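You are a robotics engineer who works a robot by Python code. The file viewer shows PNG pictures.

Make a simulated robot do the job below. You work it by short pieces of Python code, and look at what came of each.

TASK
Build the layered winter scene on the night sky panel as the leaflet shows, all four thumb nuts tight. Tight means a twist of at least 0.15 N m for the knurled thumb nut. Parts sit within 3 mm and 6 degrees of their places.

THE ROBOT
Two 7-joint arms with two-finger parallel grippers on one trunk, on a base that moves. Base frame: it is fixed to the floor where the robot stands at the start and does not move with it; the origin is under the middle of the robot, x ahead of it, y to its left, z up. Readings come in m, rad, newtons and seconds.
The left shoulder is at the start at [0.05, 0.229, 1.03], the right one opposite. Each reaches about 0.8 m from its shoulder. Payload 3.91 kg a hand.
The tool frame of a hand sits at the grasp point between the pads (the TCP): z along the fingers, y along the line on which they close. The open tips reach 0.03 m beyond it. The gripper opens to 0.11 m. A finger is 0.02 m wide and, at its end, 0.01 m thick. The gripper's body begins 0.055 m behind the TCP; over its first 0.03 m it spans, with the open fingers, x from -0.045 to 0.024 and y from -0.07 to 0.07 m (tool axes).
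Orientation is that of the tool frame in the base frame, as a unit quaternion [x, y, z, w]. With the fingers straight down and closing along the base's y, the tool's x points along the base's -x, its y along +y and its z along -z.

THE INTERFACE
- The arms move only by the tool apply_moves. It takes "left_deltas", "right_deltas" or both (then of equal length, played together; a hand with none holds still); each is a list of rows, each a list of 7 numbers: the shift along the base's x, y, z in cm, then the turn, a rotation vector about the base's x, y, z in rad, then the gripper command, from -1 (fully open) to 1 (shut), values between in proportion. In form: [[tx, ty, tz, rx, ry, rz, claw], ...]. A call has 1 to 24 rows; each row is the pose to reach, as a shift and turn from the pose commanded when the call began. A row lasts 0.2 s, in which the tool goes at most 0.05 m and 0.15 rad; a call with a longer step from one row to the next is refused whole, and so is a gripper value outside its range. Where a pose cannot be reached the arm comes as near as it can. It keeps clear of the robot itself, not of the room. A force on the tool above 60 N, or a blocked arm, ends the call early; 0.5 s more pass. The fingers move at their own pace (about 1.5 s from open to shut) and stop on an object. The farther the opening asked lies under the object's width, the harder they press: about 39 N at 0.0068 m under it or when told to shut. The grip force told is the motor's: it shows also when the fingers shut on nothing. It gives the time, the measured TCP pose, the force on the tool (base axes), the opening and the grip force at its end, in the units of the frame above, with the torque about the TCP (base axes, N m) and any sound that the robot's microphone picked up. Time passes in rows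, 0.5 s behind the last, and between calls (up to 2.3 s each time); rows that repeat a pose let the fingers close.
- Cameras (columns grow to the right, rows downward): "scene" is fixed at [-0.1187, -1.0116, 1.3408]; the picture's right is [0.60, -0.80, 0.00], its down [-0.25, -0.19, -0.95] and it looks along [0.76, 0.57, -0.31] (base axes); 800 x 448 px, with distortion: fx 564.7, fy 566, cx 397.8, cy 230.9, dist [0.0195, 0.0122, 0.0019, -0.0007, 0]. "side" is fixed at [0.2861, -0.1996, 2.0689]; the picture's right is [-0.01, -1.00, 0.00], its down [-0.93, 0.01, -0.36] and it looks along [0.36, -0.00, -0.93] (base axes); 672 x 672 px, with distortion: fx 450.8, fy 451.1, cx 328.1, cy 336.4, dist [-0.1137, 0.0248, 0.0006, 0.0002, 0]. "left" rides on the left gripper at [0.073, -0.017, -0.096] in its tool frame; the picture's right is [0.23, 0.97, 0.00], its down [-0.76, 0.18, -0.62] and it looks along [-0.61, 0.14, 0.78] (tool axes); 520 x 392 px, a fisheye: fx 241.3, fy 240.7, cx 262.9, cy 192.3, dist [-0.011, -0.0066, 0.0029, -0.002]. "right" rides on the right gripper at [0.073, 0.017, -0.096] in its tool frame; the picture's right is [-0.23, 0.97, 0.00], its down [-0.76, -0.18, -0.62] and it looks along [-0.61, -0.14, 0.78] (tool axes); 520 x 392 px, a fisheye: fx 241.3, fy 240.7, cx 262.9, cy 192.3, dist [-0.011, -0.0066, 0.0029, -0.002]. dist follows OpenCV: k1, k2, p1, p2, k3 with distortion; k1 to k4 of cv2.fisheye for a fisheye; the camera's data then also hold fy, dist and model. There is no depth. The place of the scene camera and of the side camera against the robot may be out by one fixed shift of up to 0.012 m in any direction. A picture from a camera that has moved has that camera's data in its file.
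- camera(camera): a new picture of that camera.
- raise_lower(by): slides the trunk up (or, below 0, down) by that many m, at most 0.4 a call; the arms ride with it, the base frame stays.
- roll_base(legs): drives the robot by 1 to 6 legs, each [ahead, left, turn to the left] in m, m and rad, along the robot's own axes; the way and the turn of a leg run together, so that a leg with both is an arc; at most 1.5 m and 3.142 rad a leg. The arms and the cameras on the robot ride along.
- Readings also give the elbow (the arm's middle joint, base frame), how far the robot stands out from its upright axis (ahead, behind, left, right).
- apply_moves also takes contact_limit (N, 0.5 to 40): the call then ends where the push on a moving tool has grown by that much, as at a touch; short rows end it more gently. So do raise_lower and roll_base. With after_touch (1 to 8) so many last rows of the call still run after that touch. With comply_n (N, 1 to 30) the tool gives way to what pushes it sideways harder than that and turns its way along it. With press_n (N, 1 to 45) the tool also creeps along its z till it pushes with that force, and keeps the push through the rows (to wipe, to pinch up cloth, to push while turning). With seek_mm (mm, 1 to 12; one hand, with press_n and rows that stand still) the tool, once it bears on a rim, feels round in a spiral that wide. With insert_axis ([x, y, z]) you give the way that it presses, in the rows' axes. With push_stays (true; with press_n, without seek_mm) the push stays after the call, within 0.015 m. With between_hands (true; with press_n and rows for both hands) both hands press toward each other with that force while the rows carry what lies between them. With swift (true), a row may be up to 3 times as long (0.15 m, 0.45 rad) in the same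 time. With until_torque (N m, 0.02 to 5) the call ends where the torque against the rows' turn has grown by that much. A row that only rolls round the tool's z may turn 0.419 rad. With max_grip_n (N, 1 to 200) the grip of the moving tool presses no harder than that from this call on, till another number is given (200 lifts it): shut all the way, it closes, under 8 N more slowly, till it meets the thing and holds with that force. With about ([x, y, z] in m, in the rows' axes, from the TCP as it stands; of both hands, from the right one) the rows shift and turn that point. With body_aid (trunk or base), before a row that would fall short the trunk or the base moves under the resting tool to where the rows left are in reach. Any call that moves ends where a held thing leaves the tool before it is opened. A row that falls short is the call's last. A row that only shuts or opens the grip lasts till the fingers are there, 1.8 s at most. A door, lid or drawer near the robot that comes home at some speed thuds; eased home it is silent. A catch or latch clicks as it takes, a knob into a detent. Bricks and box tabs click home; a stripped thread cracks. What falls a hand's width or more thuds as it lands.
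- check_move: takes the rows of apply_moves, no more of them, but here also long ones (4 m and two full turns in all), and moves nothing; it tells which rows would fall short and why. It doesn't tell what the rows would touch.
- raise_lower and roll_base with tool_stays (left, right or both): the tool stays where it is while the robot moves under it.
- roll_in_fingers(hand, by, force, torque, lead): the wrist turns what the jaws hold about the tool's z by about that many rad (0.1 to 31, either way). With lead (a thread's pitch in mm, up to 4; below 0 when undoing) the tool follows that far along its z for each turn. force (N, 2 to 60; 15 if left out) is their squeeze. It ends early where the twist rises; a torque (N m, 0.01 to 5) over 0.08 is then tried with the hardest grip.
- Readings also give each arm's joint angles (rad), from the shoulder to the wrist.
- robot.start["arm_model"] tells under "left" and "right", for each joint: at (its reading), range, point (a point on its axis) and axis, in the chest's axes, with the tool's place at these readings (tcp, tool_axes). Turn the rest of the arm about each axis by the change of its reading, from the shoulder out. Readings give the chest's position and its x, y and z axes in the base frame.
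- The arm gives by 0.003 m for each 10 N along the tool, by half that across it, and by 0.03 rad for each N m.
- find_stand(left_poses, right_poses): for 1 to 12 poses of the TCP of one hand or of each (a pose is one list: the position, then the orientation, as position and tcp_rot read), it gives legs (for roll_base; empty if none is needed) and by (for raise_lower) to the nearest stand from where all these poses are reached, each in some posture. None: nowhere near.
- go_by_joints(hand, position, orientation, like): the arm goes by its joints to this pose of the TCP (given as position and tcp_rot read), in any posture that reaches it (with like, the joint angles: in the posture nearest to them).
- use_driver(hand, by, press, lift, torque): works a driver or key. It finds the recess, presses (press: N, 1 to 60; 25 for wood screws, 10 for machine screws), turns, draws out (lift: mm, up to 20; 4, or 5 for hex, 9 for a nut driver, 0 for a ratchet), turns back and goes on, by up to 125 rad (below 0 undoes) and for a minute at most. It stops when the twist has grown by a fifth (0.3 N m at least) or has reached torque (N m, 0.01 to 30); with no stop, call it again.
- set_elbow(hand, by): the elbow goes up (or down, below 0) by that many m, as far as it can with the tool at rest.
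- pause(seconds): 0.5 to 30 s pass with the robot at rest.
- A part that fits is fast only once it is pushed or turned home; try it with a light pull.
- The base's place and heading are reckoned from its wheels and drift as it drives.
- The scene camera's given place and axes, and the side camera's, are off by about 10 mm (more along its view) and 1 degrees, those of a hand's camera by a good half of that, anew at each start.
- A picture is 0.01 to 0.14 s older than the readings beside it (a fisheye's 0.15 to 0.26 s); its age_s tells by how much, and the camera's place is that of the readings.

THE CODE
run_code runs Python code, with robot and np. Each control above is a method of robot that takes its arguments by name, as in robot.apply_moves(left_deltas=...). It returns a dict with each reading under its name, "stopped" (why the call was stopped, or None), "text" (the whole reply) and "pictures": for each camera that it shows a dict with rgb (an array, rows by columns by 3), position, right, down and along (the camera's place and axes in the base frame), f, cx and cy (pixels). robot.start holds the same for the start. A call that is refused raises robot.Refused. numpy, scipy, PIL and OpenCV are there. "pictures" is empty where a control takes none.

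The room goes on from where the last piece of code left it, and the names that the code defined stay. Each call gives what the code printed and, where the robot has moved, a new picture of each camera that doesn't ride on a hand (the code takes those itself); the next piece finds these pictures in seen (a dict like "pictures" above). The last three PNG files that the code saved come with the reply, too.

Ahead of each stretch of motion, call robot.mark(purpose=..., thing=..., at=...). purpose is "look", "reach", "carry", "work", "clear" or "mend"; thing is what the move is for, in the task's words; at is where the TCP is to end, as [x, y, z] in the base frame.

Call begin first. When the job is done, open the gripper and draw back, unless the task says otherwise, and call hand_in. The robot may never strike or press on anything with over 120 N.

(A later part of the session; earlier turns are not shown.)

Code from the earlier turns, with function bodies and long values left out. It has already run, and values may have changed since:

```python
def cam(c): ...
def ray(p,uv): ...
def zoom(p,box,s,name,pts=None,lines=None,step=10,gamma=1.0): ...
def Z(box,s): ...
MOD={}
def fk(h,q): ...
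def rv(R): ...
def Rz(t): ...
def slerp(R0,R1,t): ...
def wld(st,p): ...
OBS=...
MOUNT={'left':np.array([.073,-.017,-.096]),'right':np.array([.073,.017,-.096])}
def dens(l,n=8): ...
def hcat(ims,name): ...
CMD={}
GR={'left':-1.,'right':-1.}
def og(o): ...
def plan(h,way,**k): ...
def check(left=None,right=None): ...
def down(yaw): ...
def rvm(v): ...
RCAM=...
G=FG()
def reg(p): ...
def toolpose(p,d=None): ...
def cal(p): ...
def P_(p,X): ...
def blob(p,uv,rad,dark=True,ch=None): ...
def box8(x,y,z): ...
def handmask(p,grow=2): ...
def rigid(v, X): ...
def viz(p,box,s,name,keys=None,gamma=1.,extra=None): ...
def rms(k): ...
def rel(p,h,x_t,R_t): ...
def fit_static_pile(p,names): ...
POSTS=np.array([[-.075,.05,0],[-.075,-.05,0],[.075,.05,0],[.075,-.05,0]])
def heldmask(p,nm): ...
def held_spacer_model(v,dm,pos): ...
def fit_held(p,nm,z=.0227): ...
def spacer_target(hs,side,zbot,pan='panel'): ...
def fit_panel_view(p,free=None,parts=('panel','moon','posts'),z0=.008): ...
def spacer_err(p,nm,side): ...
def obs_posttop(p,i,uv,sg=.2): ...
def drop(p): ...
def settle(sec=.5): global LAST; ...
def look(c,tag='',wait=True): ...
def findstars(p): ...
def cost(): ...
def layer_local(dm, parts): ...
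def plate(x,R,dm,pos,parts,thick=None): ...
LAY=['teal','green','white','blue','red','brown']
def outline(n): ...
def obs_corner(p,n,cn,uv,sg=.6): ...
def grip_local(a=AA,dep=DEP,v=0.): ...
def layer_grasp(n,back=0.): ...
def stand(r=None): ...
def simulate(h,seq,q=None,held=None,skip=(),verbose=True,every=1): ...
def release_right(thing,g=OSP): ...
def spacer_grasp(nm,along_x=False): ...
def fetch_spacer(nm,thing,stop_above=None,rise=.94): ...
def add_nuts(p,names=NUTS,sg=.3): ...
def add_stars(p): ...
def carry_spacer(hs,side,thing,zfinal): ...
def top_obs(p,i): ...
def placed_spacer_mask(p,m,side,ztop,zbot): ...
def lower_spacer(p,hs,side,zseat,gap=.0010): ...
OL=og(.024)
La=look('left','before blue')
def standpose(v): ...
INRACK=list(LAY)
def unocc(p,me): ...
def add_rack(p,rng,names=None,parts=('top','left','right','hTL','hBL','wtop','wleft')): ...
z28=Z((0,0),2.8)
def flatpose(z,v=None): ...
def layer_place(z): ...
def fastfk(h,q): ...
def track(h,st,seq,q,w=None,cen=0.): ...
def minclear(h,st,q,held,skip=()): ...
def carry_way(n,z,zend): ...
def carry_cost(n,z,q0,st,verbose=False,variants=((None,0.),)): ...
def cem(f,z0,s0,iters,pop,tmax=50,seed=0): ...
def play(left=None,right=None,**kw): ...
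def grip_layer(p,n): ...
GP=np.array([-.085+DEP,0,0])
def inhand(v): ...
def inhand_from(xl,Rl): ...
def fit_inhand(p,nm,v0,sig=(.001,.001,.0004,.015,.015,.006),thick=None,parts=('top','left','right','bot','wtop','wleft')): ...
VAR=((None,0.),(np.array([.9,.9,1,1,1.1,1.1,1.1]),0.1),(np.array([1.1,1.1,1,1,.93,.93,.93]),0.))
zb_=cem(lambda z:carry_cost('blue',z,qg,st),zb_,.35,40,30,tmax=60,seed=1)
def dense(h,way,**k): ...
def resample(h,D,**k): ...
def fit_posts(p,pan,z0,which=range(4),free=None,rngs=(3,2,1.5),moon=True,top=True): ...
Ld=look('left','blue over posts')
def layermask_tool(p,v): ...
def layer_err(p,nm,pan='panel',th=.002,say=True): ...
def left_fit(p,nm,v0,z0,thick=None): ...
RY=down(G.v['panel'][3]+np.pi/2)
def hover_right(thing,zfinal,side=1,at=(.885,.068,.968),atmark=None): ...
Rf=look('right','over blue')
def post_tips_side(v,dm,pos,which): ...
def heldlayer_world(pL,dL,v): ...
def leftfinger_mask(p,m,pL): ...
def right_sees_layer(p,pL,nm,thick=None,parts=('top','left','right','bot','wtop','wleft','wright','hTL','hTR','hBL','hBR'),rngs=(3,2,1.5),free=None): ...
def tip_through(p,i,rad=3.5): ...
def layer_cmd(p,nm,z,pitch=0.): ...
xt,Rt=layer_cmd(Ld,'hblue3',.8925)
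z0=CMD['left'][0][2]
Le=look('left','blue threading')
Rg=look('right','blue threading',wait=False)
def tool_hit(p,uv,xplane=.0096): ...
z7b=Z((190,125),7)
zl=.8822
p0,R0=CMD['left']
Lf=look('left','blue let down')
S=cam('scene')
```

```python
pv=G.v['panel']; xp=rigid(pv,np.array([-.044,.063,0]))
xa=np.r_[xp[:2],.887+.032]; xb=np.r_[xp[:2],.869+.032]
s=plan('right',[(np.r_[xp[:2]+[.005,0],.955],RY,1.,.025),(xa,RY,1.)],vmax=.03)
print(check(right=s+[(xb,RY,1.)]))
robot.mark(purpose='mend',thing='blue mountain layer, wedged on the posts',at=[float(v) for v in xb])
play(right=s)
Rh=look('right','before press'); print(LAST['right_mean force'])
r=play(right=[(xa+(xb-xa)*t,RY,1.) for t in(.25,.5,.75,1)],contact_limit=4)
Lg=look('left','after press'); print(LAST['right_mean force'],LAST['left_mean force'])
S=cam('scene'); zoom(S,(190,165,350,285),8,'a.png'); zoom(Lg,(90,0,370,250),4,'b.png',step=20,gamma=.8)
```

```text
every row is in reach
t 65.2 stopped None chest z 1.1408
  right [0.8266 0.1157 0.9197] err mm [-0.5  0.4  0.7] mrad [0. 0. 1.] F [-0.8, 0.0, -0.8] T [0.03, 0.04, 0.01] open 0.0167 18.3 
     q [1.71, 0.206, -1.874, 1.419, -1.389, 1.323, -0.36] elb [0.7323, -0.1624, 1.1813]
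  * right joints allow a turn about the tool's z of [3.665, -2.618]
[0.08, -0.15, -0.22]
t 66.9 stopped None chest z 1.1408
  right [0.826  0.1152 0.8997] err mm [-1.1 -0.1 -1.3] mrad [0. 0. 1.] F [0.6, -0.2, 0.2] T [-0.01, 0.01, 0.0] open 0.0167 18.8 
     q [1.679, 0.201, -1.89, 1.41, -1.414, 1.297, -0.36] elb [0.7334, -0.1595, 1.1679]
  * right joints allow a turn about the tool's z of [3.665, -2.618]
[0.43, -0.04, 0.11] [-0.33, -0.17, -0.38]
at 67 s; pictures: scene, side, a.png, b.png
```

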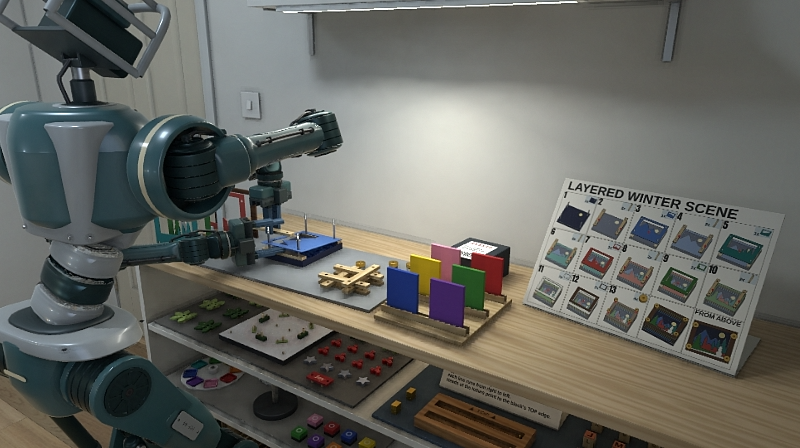

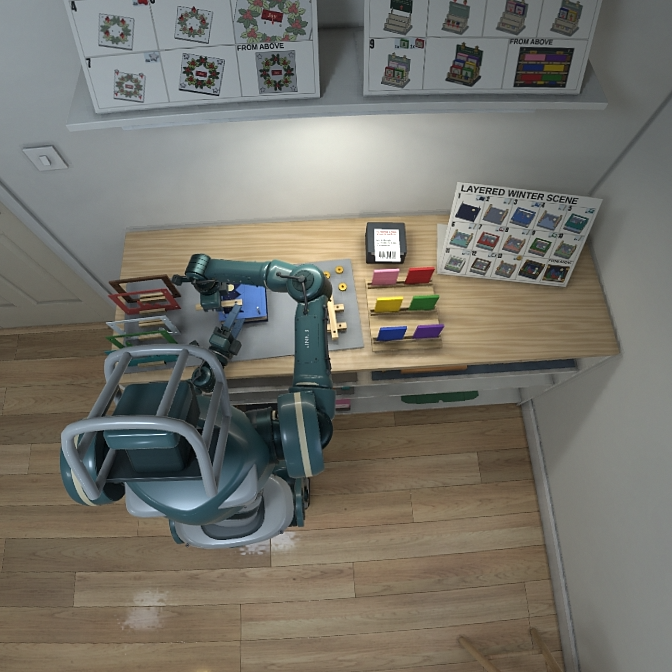

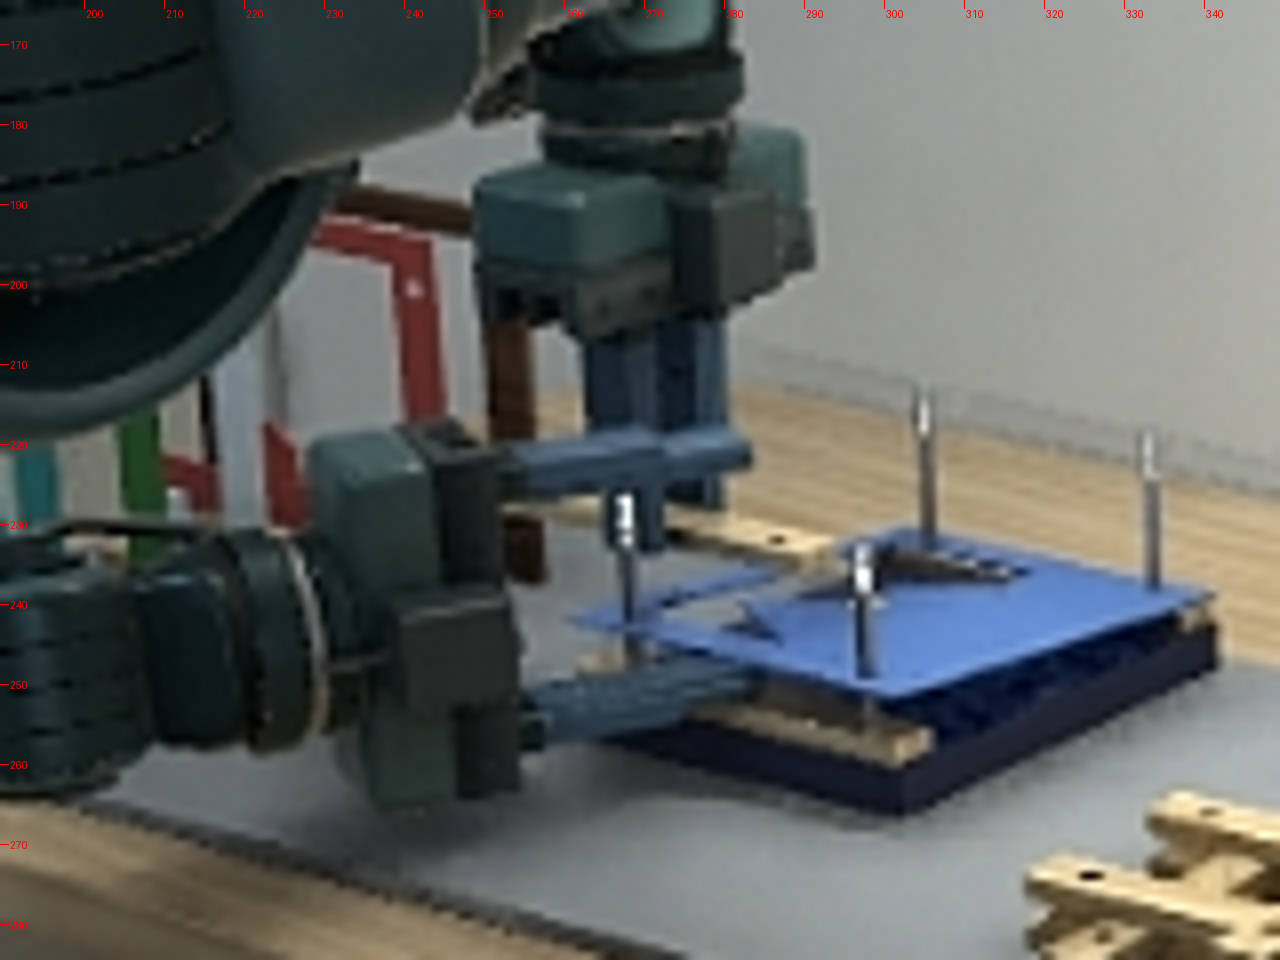

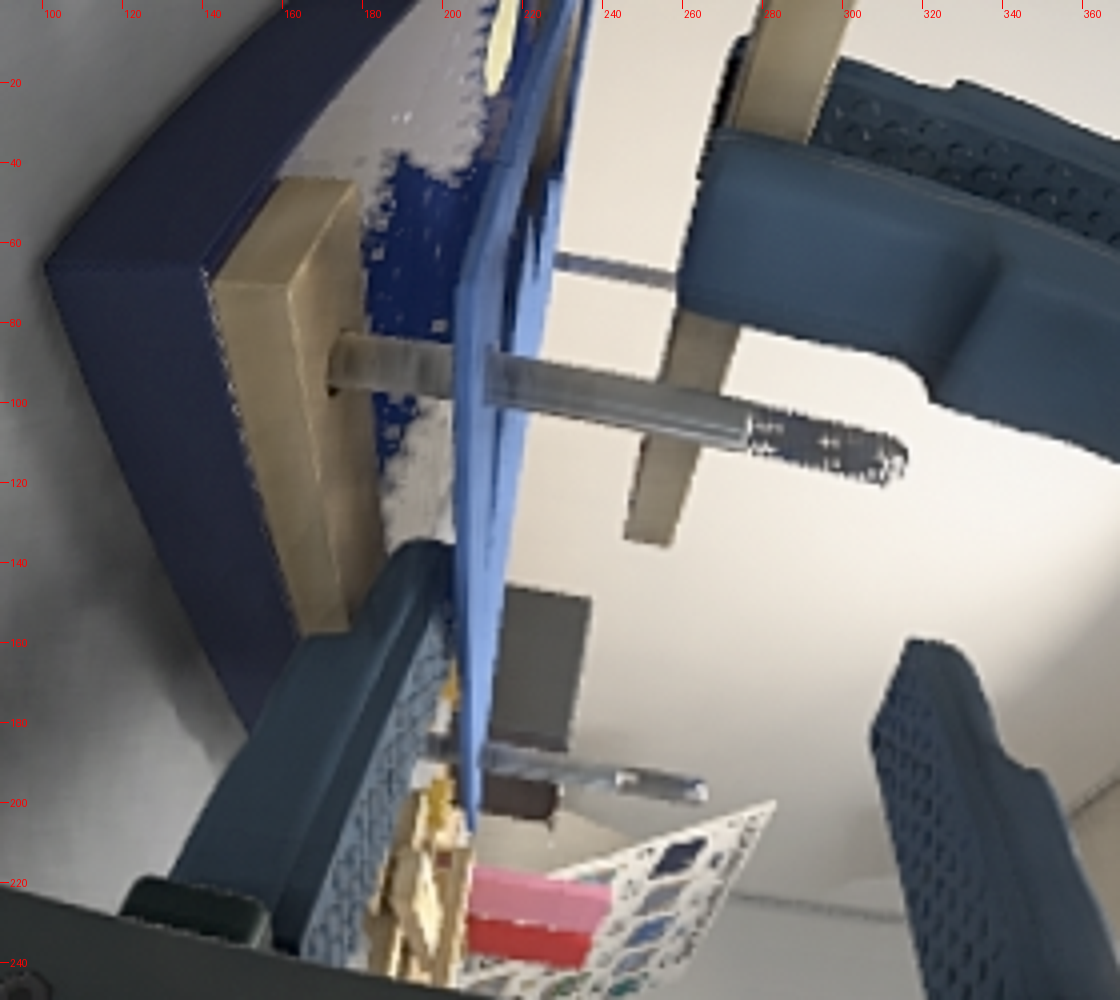

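```python
EX=Rz(G.v['panel'][3])@[1,0,0]; EY=Rz(G.v['panel'][3])@[0,1,0]
p0,R0=CMD['left']; pe=p0-EX*.026
robot.mark(purpose='clear',thing='blue mountain layer',at=[float(v) for v in pe])
play(left=[(p0+(pe-p0)*t,R0,GR['left']) for t in(.15,.4,.7,.92,1)])
Lh=look('left','blue seated'); print(LAST['left_mean force'])
S=cam('scene'); zoom(S,(190,165,350,285),8,'a.png'); zoom(Lh,(90,0,370,250),4,'b.png',step=20,gamma=.8)
```

```text
t 68.7 stopped None chest z 1.1408
  left [0.7507 0.0584 0.8821] err mm [-1.7 -0.8 -0.1] mrad [ 6.1 -2.9  1.6] F [0.8, -0.7, 0.4] T [-0.02, -0.01, 0.02] open 0.0644 0.0 
     q [0.236, 0.342, -1.147, 1.951, -1.028, -0.675, -0.243] elb [0.423, 0.3912, 0.8527]
  * left joints allow a turn about the tool's z of [3.84, -1.047]
[0.06, -0.18, -0.04]
at 69 s; pictures: scene, side, a.png, b.png
```

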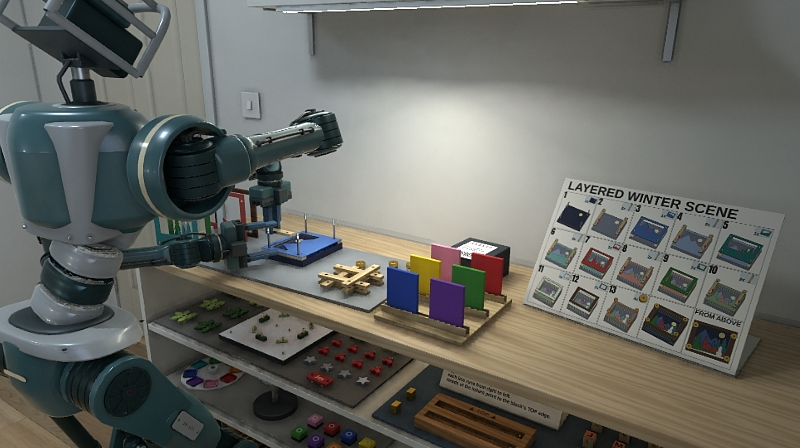

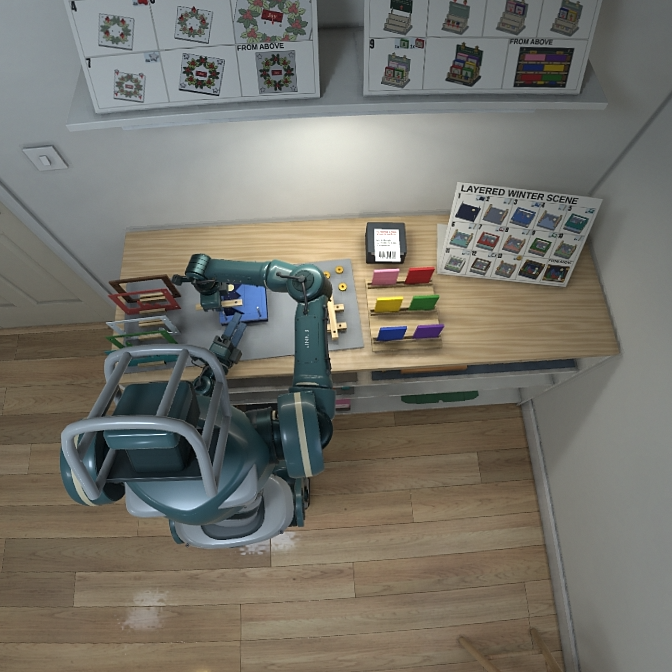

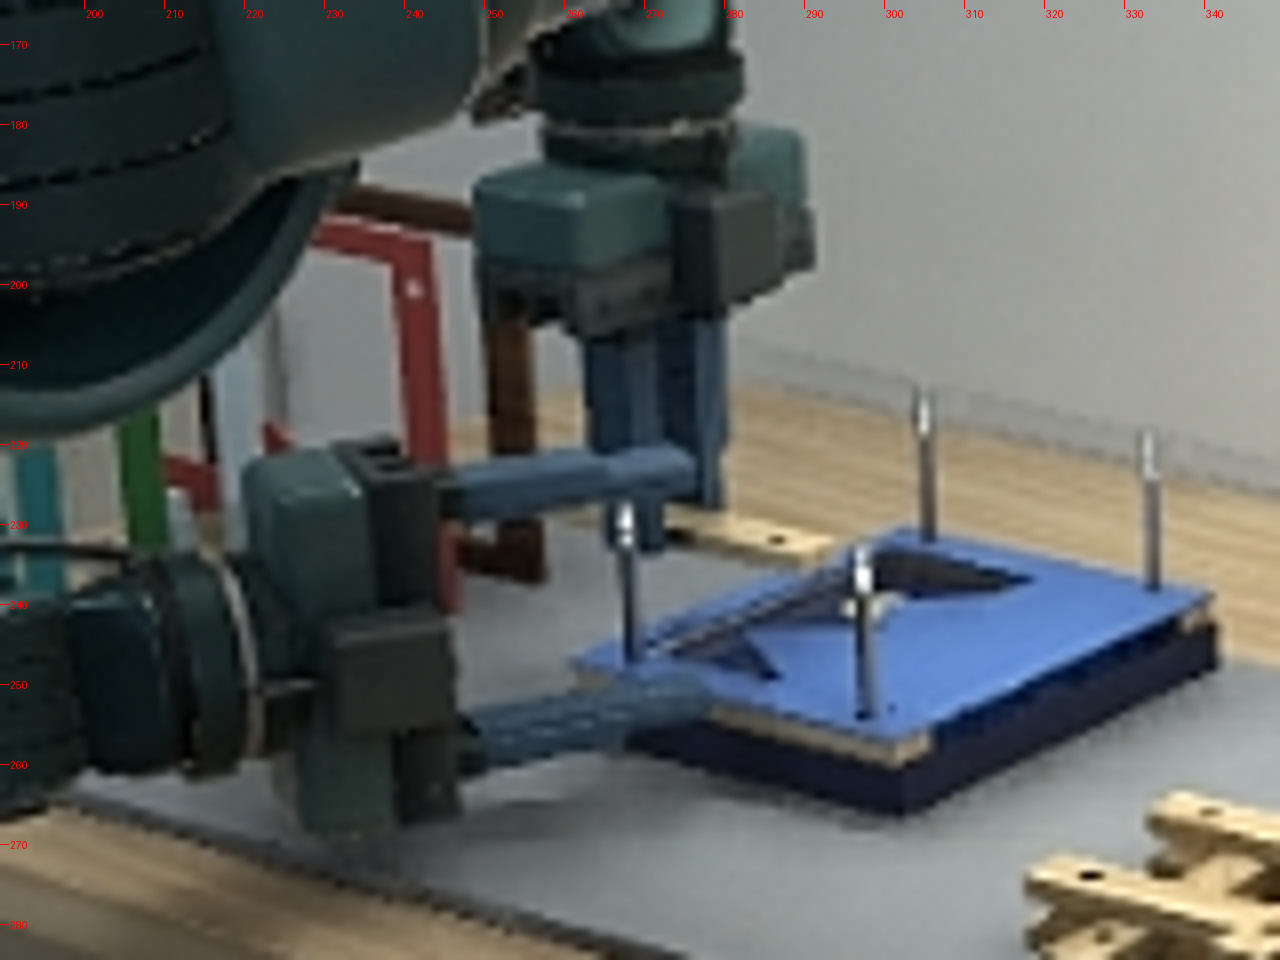

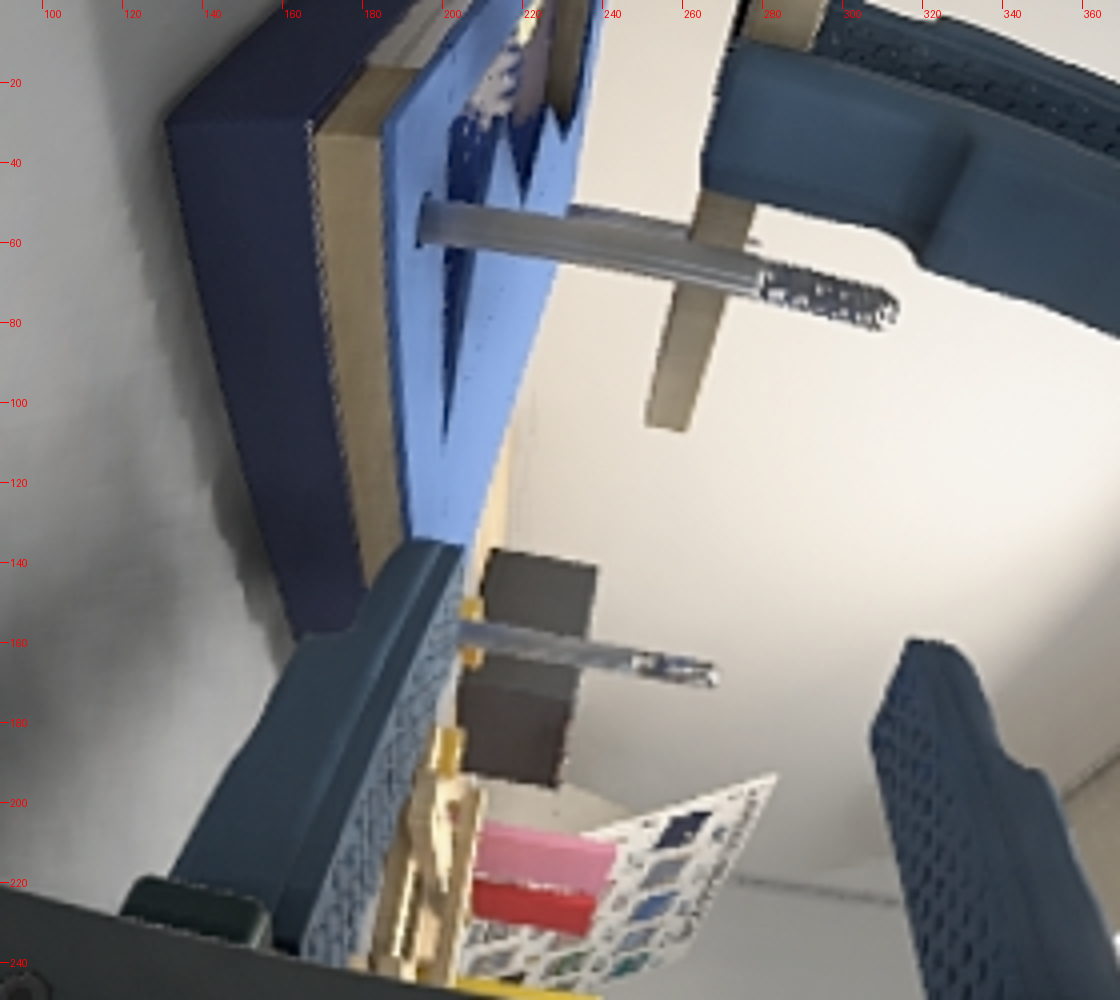

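```python
print(tool_hit(La,[z28(234,618),z28(150,764),z28(1186,755),z28(1233,880),z28(150,810),z28(104,905),z28(1225,900),z28(1268,1040)],.024))
# fit left pose in Lh, then heights at the near-left corner
Lh['mask']=handmask(Lh); fit_posts(Lh,'panel',.014,[0,1],moon=False,top=False)
c=cal(Lh); z4=Z((90,0),4)
def height_at(c,uv,xy):
    r=ray(c,uv)[0]; t=((np.array(xy)-c['position'][:2])@r[:2])/(r[:2]@r[:2]); X=c['position']+r*t; return round(X[2],4),round(np.linalg.norm(X[:2]-xy)*1e3,1)
pv=G.v['panel']
for n,uv,l in [('mat',(166,121),(-.085,.07)),('panel top',(312,121),(-.085,.07)),('spacer bot',(318,133),(-.084,.068)),('spacer top',(381,136),(-.084,.068)),('blue top',(396,124),(-.085,.07)),('tip NL',(900,312),(-.076,.0515)),('tip NR',(719,676),(-.075,-.05))]:
    print(n,height_at(c,z4(*uv),rigid(pv,np.r_[l,0])[:2]))
S=cam('scene'); Sc=dict(S); Sc.update(cam='scene',id=-3); reg(Sc)
x,R=toolpose(Lh)
zoom(Sc,(205,210,275,280),14,'a.png',lines=[P_(Sc,dens(np.array([[xx,yy,-.055],[xx,yy,-.125]]))@R.T+x) for xx in(-.024,.024) for yy in(-.055,.055)])
```

```text
[[ 0.024  -0.0529 -0.0568]
 [ 0.024  -0.053  -0.0746]
 [ 0.024   0.0528 -0.0568]
 [ 0.024   0.0524 -0.0747]
 [ 0.024  -0.0508 -0.0785]
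 [ 0.024  -0.0516 -0.0881]
 [ 0.024   0.0497 -0.0769]
 [ 0.024   0.0504 -0.0947]]
[('posts', (37, 0.92))] tool-cmd mm [-1.19 -0.17  0.21]
mat (np.float64(0.812), np.float64(0.4))
panel top (np.float64(0.8295), np.float64(0.3))
spacer bot (np.float64(0.8297), np.float64(0.4))
spacer top (np.float64(0.8368), np.float64(0.3))
blue top (np.float64(0.8387), np.float64(0.0))
tip NL (np.float64(0.8977), np.float64(0.1))
tip NR (np.float64(0.8977), np.float64(0.4))
at 69 s; pictures: a.png
```

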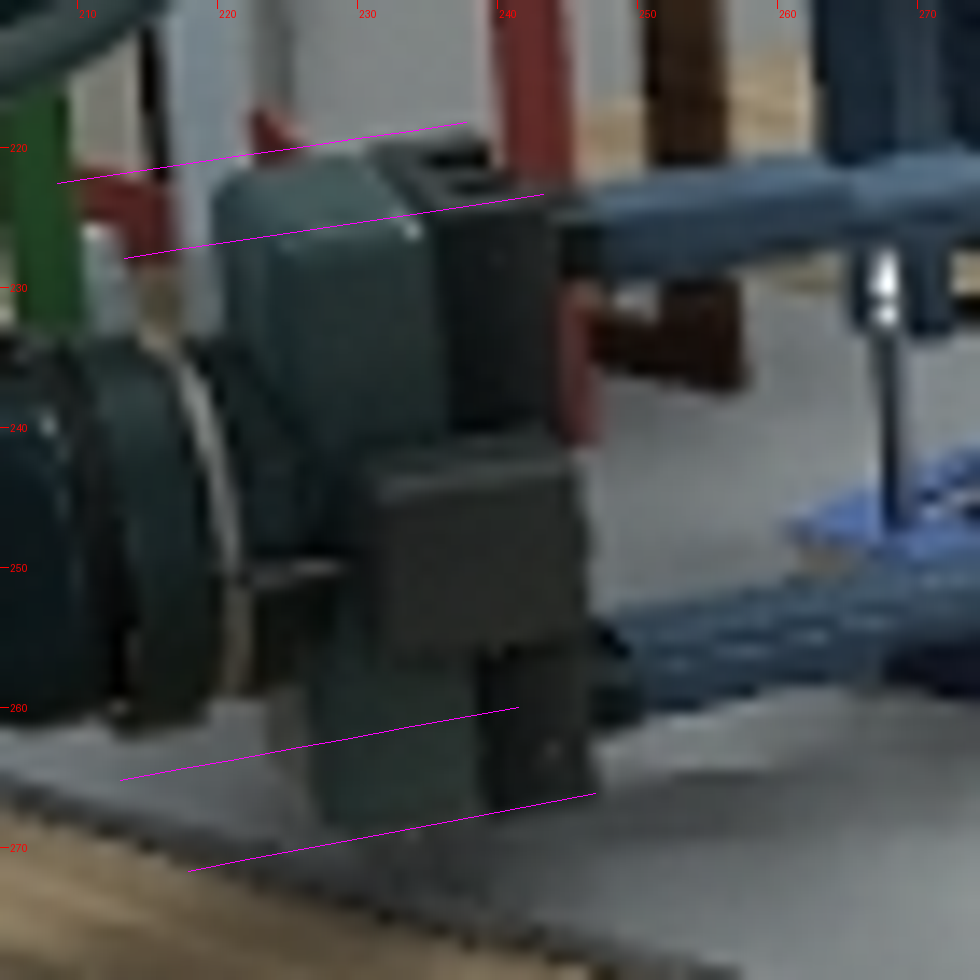

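```python
PITCH=.0098
def seat(k): return G.v['panel'][2]+k*PITCH     # top of k layers
def over_posts(hs,side,thing,k,via=None):
    ZT=G.v['panel'][2]+G.v['pdim'][2]
    xt,Rt=spacer_target(G.v[hs],side,ZT+.0045); p0,R0=CMD['right']
    robot.mark(purpose='carry',thing=thing,at=[float(xt[0]),float(xt[1]),float(seat(k)+.0335)])
    zc=xt[2]+.014
    s=plan('right',(via or [])+[(np.r_[xt[:2]+(p0[:2]-xt[:2])*.05,zc],Rt,1.,.02),(xt,Rt,1.)],vmax=.034)
    s=s[:-1]+[(xt+(s[-2][0]-xt)*.3,Rt,1.),s[-1]]
    t=check(right=s); assert 'every row' in t,t
    return play(right=s)
def measure_spacer(nm,z,side,k,name='a.png'):
    p=look('right',nm); fit_held(p,nm,z); p['mask']=heldmask(p,nm)
    which=[0,1] if side>0 else [2,3]
    fit_posts(p,'panel',k*PITCH+.012,which,moon=False,top=False)
    n=add_stars(p); G.solve(free=[p['pn']],it=3); n=add_stars(p); G.solve(free=[p['pn']],it=3)
    print('stars',n,'sd',(G.sd[p['pn']]*1e3).round(2),'posts',rms((p['id'],'posts')))
    e,Pp=spacer_err(p,nm,side); print('pred tip',P_(p,Pp[0]))
    box=(30,20,300,245) if side>0 else (190,10,470,235)
    hcat([viz(p,box,4,None,extra=P_(p,Pp)),zoom(p,(211,62,241,92),14,None,pts=P_(p,Pp),step=5,gamma=.7)],name); return p
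p0=CMD['right'][0]
over_posts('hs3b',1,'third spacer onto the far posts',1,via=[(np.r_[p0[:2]+[.012,-.004],.945],RY,1.,.03)])
Ri=measure_spacer('hs3c',G.v['hs3'][2],1,1)
```

```text
t 71.3 stopped None chest z 1.1405
  right [0.9504 0.0647 0.9298] err mm [-1.4  0.7 -0.2] mrad [0.  0.  0.2] F [-0.2, 0.0, -0.5] T [-0.05, 0.04, 0.01] open 0.0167 19.2 
     q [1.649, 0.134, -1.852, 0.836, -1.33, 1.424, -0.857] elb [0.7357, -0.1409, 1.1594]
  * right joints allow a turn about the tool's z of [3.84, -2.094]
hs3c [ 0.0003 -0.0001  0.0225 -0.0001  0.    ] [0.1 0.1 0.4 2.3 3.9] (28, 0.7)
[('hs3c', (28, 0.7)), ('posts', (40, 0.99))] tool-cmd mm [0.6  0.23 0.09]
stars 21 sd [0.16 0.15 0.3  1.07 1.09 0.77] posts (40, 1.0)
hole-post mm [[0.34, 0.43, 4.75], [0.52, 0.45, 4.73]]
pred tip [[228.3313  73.8582]]
at 72 s; pictures: scene, side, a.png
```

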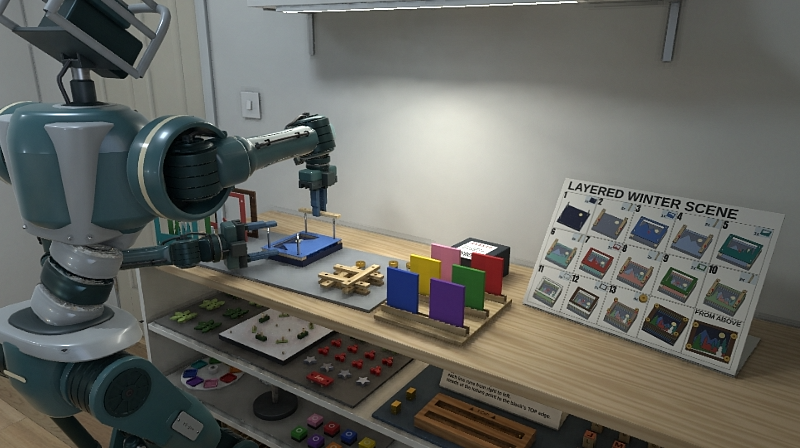

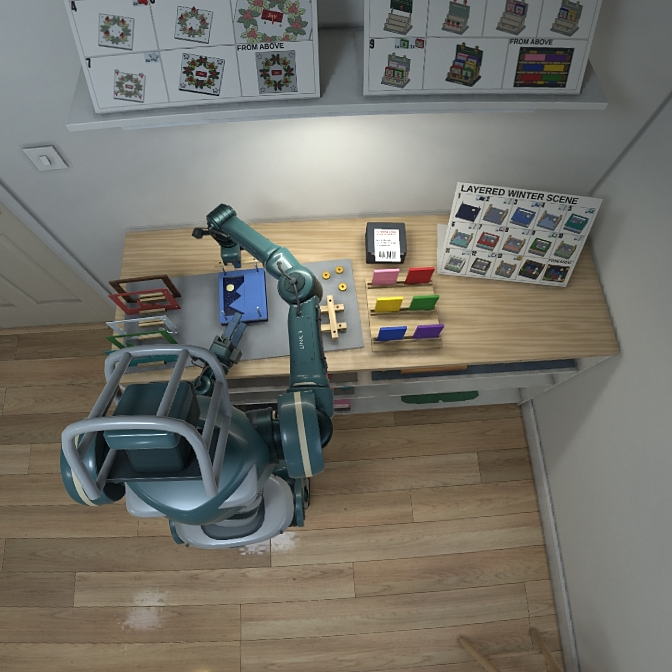

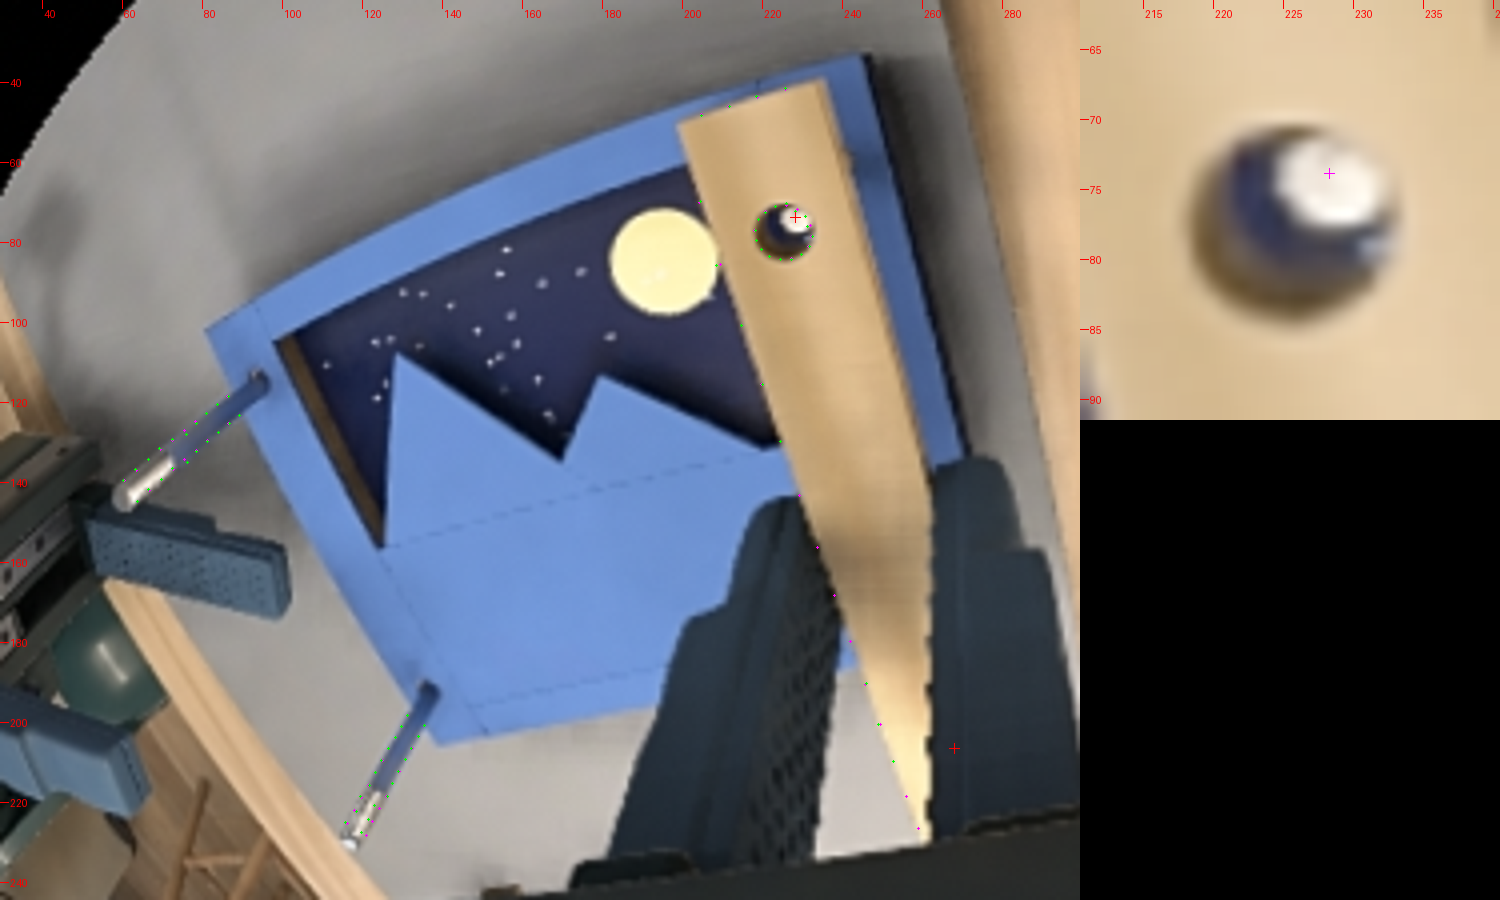

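```python
def spacer_grasp(nm):
    v=G.v[nm]; return v[:3]+[0,0,.0245],down(v[3])
r,left=lower_spacer(Ri,'hs3c',1,seat(1),gap=.0026)
assert left<.003
release_right('third spacer')
Lq=look('left','spacer 3 down'); zoom(Lq,(90,0,370,250),4,'b.png',step=20,gamma=.8)
fetch_spacer('s4','fourth spacer')
def after_grasp(nm,hs,refs,name='a.png'):
    p=look('right',nm+' gripped'); fit_static_pile(p,[(n,0) for n in refs]); add_nuts(p); G.solve(free=[p['pn']],it=3)
    x,R=toolpose(p); l=R.T@(G.v[nm][:3]-x); print('in tool',l,'tool-cmd',x-CMD['right'][0],LAST['right_opening'],LAST['right_finger_force']); fit_held(p,hs,l[2])
    viz(p,(60,0,460,260),3,name); return p
Rj=after_grasp('s4','hs4',['s5','s6'])
```

```text
t 74.8 stopped None chest z 1.1405
  right [0.9518 0.0642 0.8699] err mm [ 0.4  0.6 -0. ] mrad [ 0.3 -1.   2. ] F [-0.1, 0.1, 0.2] T [0.01, 0.0, -0.01] open 0.0167 18.7 
     q [1.543, 0.108, -1.876, 0.782, -1.368, 1.335, -0.876] elb [0.7352, -0.1318, 1.1269]
  * right joints allow a turn about the tool's z of [3.84, -2.094]
left to go mm 0.0
t 75.4 stopped None chest z 1.1405
  right [0.9503 0.0649 0.8693] err mm [-1.1  1.3 -0.6] mrad [ 0.3 -1.   2. ] F [-0.3, 0.1, -0.1] T [-0.01, -0.05, 0.02] open 0.034 0.1 
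     q [1.545, 0.108, -1.876, 0.784, -1.368, 1.337, -0.874] elb [0.7352, -0.1318, 1.1269]
  * left_mean force [0.08, -0.22, -0.12]
  * right_mean force [0.01, -0.03, 0.03]
  * right joints allow a turn about the tool's z of [3.84, -2.094]
t 81.3 stopped None chest z 1.1413
  right [ 0.8015 -0.2121  0.8621] err mm [-0.9  1.2 -1.9] mrad [ 4.2 -3.8  2.5] F [0.0, 0.2, 0.0] T [0.03, -0.02, -0.01] open 0.0169 18.6 
     q [1.688, 1.164, -2.004, 1.881, -1.627, 1.243, -2.398] elb [0.6002, -0.4157, 1.149]
  * left_mean force [0.17, 0.15, 0.13]
  * right_mean force [0.18, -0.17, 0.0]
  * right joints allow a turn about the tool's z of [5.411, -0.524]
in tool [0.     0.0001 0.0229] tool-cmd [-0.     -0.0001 -0.0016] 0.0169 18.3
hs4 [-0.      0.0001  0.0229 -0.0058  0.0014] [0.1 0.1 0.4 2.4 3.9] (28, 0.6)
at 82 s; pictures: scene, side, b.png, a.png
```

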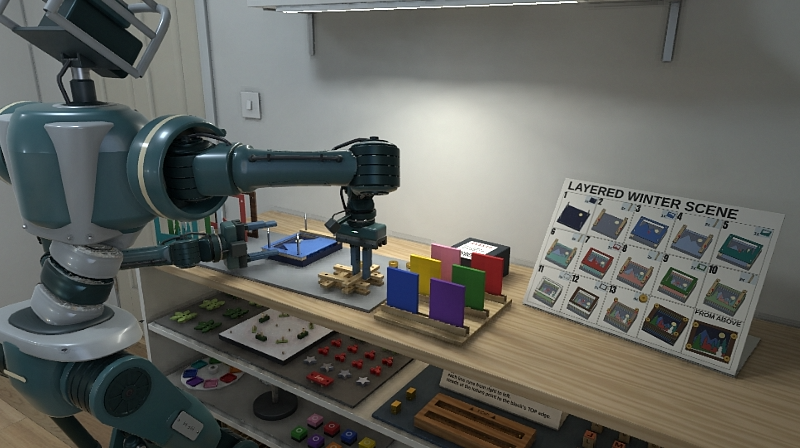

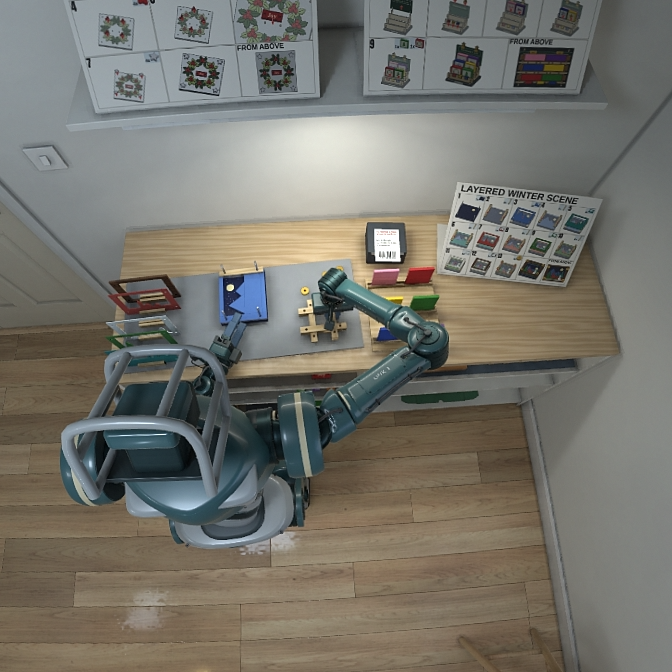

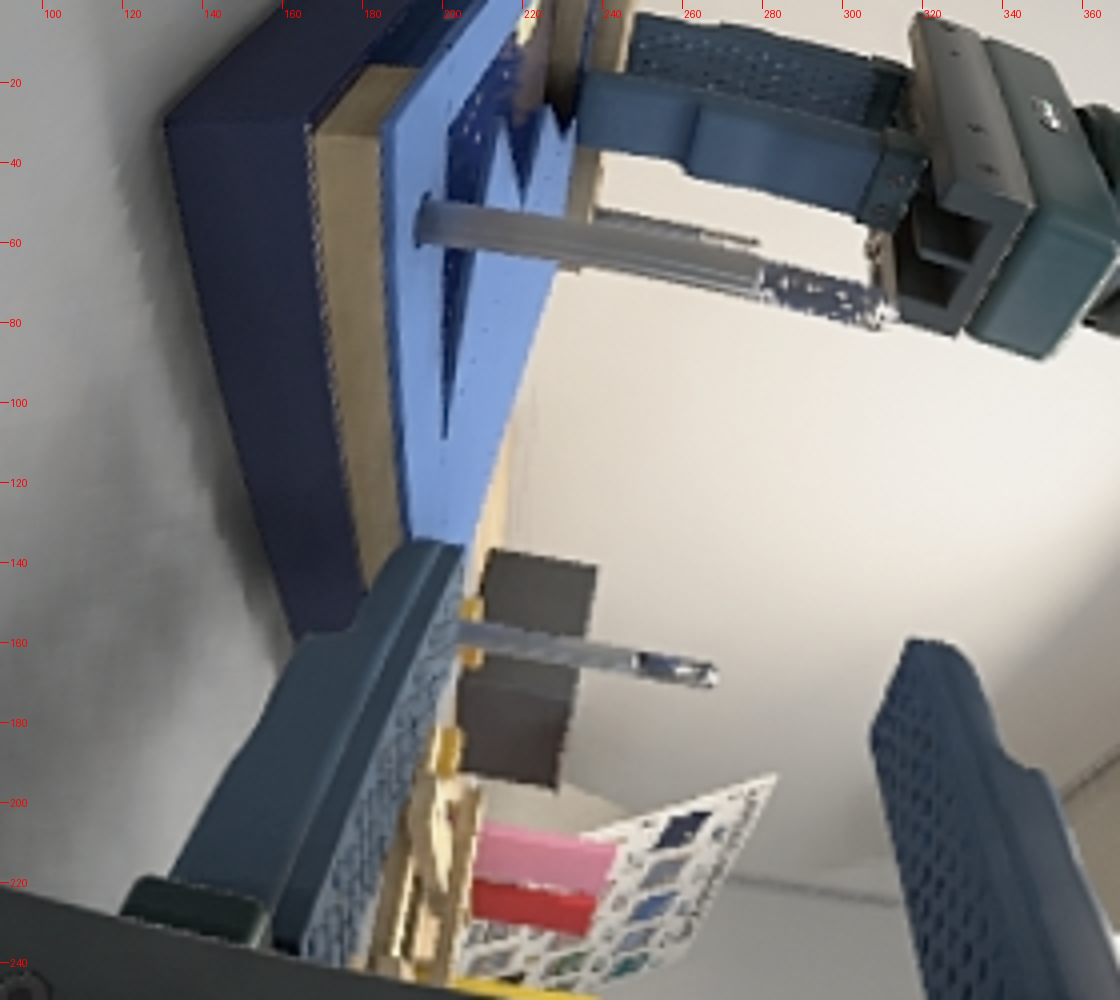

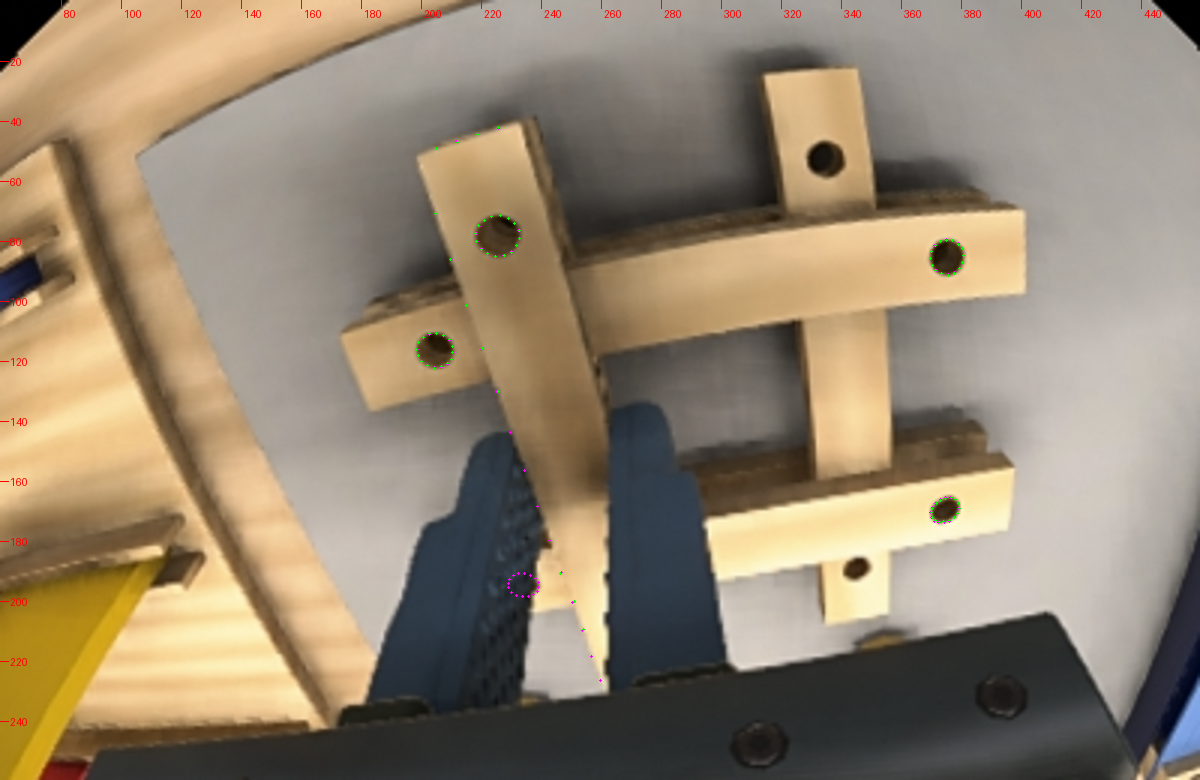

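```python
def set_rack():
    ns=[n for n in LAY if n in INRACK]; a=standpose(G.v['L'+ns[0]])[0]; b=standpose(G.v['L'+ns[-1]])[0]
    OBS['rack']=((a+b)/2,Rz(.107),np.array([np.linalg.norm(b-a)/2+.004,.086,.071]))
set_rack()
def back_way(n,z):
    p0,R0=CMD['left']; xg,Rg=layer_grasp(n,.04); A=np.r_[p0[:2]+EX[:2]*.012,.965]; B=xg+[0,0.0,.075]
    w=[(A,R0,OL,.04)]
    for i,t in enumerate((.28,.7)):
        w.append((A+(B-A)*t+[0,0,.085]+z[6*i:6*i+3]*.05,rvm(z[6*i+3:6*i+6]*.4)@slerp(R0,Rg,t),OL,.12))
    return w+[(B,Rg,OL,.05),(xg,Rg,OL)]
def back_cost(n,z,st,verbose=False,variants=((None,0.),)):
    way=back_way(n,z); seq=plan('left',way,acc=1.); q0=np.array(LAST['left_joint angles'])
    L=sum(np.linalg.norm(b[0]-a[0]) for a,b in zip(seq,seq[1:])); Wr=sum(np.linalg.norm(rv(b[1]@a[1].T)) for a,b in zip(seq,seq[1:])); c=L*6+Wr*1.2
    for w,cen in variants:
        Q=track('left',st,seq,q0,w,cen); rg=MOD['left']['rng']; mg=np.minimum(Q-rg[:,0],rg[:,1]-Q).min(0)
        cl=np.array([minclear('left',st,q,None,[('cam','rack')] if s[0][2]<.97 else ()) for q,s in zip(Q,seq) if s[0][2]>.95])
        el=wld(st,fk('left',Q[-1])[2][3]); dq=np.abs(np.diff(Q,axis=0)).max()
        c+=(np.sum(np.clip(.032-cl,0,1))*60+np.sum(np.clip(.2-mg,0,9))*10+max(0,abs(el[2]-1.085)-.02)*40+max(0,dq-.25)*10+(5 if Q[-1][5]<0 else 0))/len(variants)
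        if verbose: print('rows',len(seq),'L',round(L,3),'rot',round(Wr,2),'clear',cl.min().round(3),'marg',mg.min().round(2),'elbow',el.round(3),'dq',dq.round(2),Q[-1].round(2))
    return c
st=stand()
zr_=cem(lambda z:back_cost('teal',z,st),np.zeros(12),.6,35,30,tmax=45,seed=2); print(zr_); back_cost('teal',zr_,st,True,VAR)
sB=plan('left',back_way('teal',zr_)); qs=simulate('left',sB,every=2); print(check(left=sB))
qg=track('left',st,[(*layer_grasp('teal'),0)]*2,qs[-1])[-1]
zt_=cem(lambda z:carry_cost('teal',z,qg,st),zb_,.5,40,30,tmax=50,seed=1); print(zt_); carry_cost('teal',zt_,qg,st,True,VAR)
```

```text
iters 35 best 6.641022775433534 sg 0.07967738719225363
[ 1.1238 -2.4767  0.5426 -0.6067  0.4942  0.4454  0.3091  1.6864  0.0996 -0.1873 -0.161  -0.217 ]
rows 22 L 0.67 rot 2.11 clear 0.031 marg 0.21 elbow [0.352 0.602 1.098] dq 0.23 [ 0.42  1.44 -0.75  1.63 -0.6   1.31 -1.8 ]
rows 22 L 0.67 rot 2.11 clear 0.031 marg 0.21 elbow [0.355 0.603 1.105] dq 0.23 [ 0.59  1.46 -0.94  1.63 -0.56  1.29 -1.83]
rows 22 L 0.67 rot 2.11 clear 0.031 marg 0.21 elbow [0.349 0.6   1.088] dq 0.24 [ 0.28  1.41 -0.58  1.63 -0.64  1.33 -1.77]
0 [0.755 0.059 0.9  ] [ 0.27  0.34 -1.14  1.99 -0.95 -0.7  -0.3 ] 0.0 [0.43 0.39 0.86] [(0.009, 'fing', 'panel'), (0.022, 'body', 'table')]
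2 [0.766 0.059 0.973] [ 0.43  0.34 -1.14  2.13 -0.65 -0.84 -0.53] 0.0 [0.48 0.4  0.87] [(0.024, 'cam', 'rack'), (0.047, 'fore', 'torso')]
4 [0.781 0.056 1.048] [ 0.68  0.37 -1.12  2.2  -0.34 -0.88 -0.7 ] 0.0 [0.54 0.41 0.92] [(0.05, 'fore', 'rack'), (0.051, 'elbow', 'rack')]
6 [0.775 0.106 1.077] [ 0.82  0.65 -1.1   2.29 -0.15 -0.63 -0.78] 0.0 [0.53 0.49 0.97] [(0.061, 'fore', 'rack'), (0.062, 'body', 'rack')]
8 [0.76  0.174 1.078] [ 0.83  0.99 -1.06  2.3  -0.13 -0.21 -0.81] 0.0001 [0.47 0.56 1.02] [(0.035, 'body', 'rack'), (0.061, 'wrist', 'rack')]
10 [0.744 0.245 1.076] [ 0.67  1.22 -0.85  2.21 -0.16  0.26 -0.86] 0.0 [0.4  0.59 1.05] [(0.036, 'body', 'rack'), (0.059, 'wrist', 'rack')]
12 [0.728 0.316 1.073] [ 0.54  1.37 -0.68  2.04 -0.12  0.69 -1.03] 0.0 [0.37 0.6  1.09] [(0.044, 'body', 'rack'), (0.07, 'wrist', 'rack')]
14 [0.71  0.377 1.066] [ 0.53  1.44 -0.65  1.85 -0.16  1.04 -1.18] 0.0 [0.36 0.6  1.1 ] [(0.061, 'body', 'rack'), (0.101, 'fing', 'rack')]
16 [0.692 0.419 1.047] [ 0.54  1.46 -0.64  1.71 -0.28  1.28 -1.32] 0.0 [0.35 0.6  1.11] [(0.082, 'fing', 'rack'), (0.096, 'body', 'rack')]
18 [0.673 0.439 1.017] [ 0.52  1.49 -0.65  1.69 -0.41  1.37 -1.49] 0.0 [0.35 0.6  1.12] [(0.052, 'fing', 'rack'), (0.111, 'body', 'rack')]
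20 [0.656 0.45  0.964] [ 0.47  1.51 -0.69  1.69 -0.55  1.35 -1.7 ] 0.0 [0.34 0.6  1.12] [(0.021, 'fing', 'rack'), (0.105, 'body', 'rack')]
22 [0.656 0.451 0.911] [ 0.42  1.44 -0.74  1.63 -0.6   1.31 -1.8 ] 0.0 [0.35 0.6  1.1 ] [(0.021, 'fing', 'rack'), (0.084, 'fing', 'table')]
every row is in reach
iters 40 best 8.443604628923442 sg 0.06323032408668529
[ 0.8802 -0.9139  0.5051 -0.6853  0.0828 -0.6003  0.3237 -2.4339  0.4543 -0.7893  0.39    0.9592]
rows 24 L 0.66 rot 2.24 clear 0.017 marg 0.17 elbow [0.456 0.397 0.864] dq 0.23 [ 0.35  0.35 -1.16  1.94 -0.89 -0.71 -0.28]
rows 24 L 0.66 rot 2.24 clear 0.017 marg 0.17 elbow [0.475 0.407 0.876] dq 0.23 [ 0.43  0.37 -1.25  1.94 -0.9  -0.77 -0.2 ]
rows 24 L 0.66 rot 2.24 clear 0.017 marg 0.17 elbow [0.441 0.386 0.856] dq 0.23 [ 0.28  0.31 -1.09  1.94 -0.88 -0.65 -0.35]
at 82 s; pictures: scene, side
```

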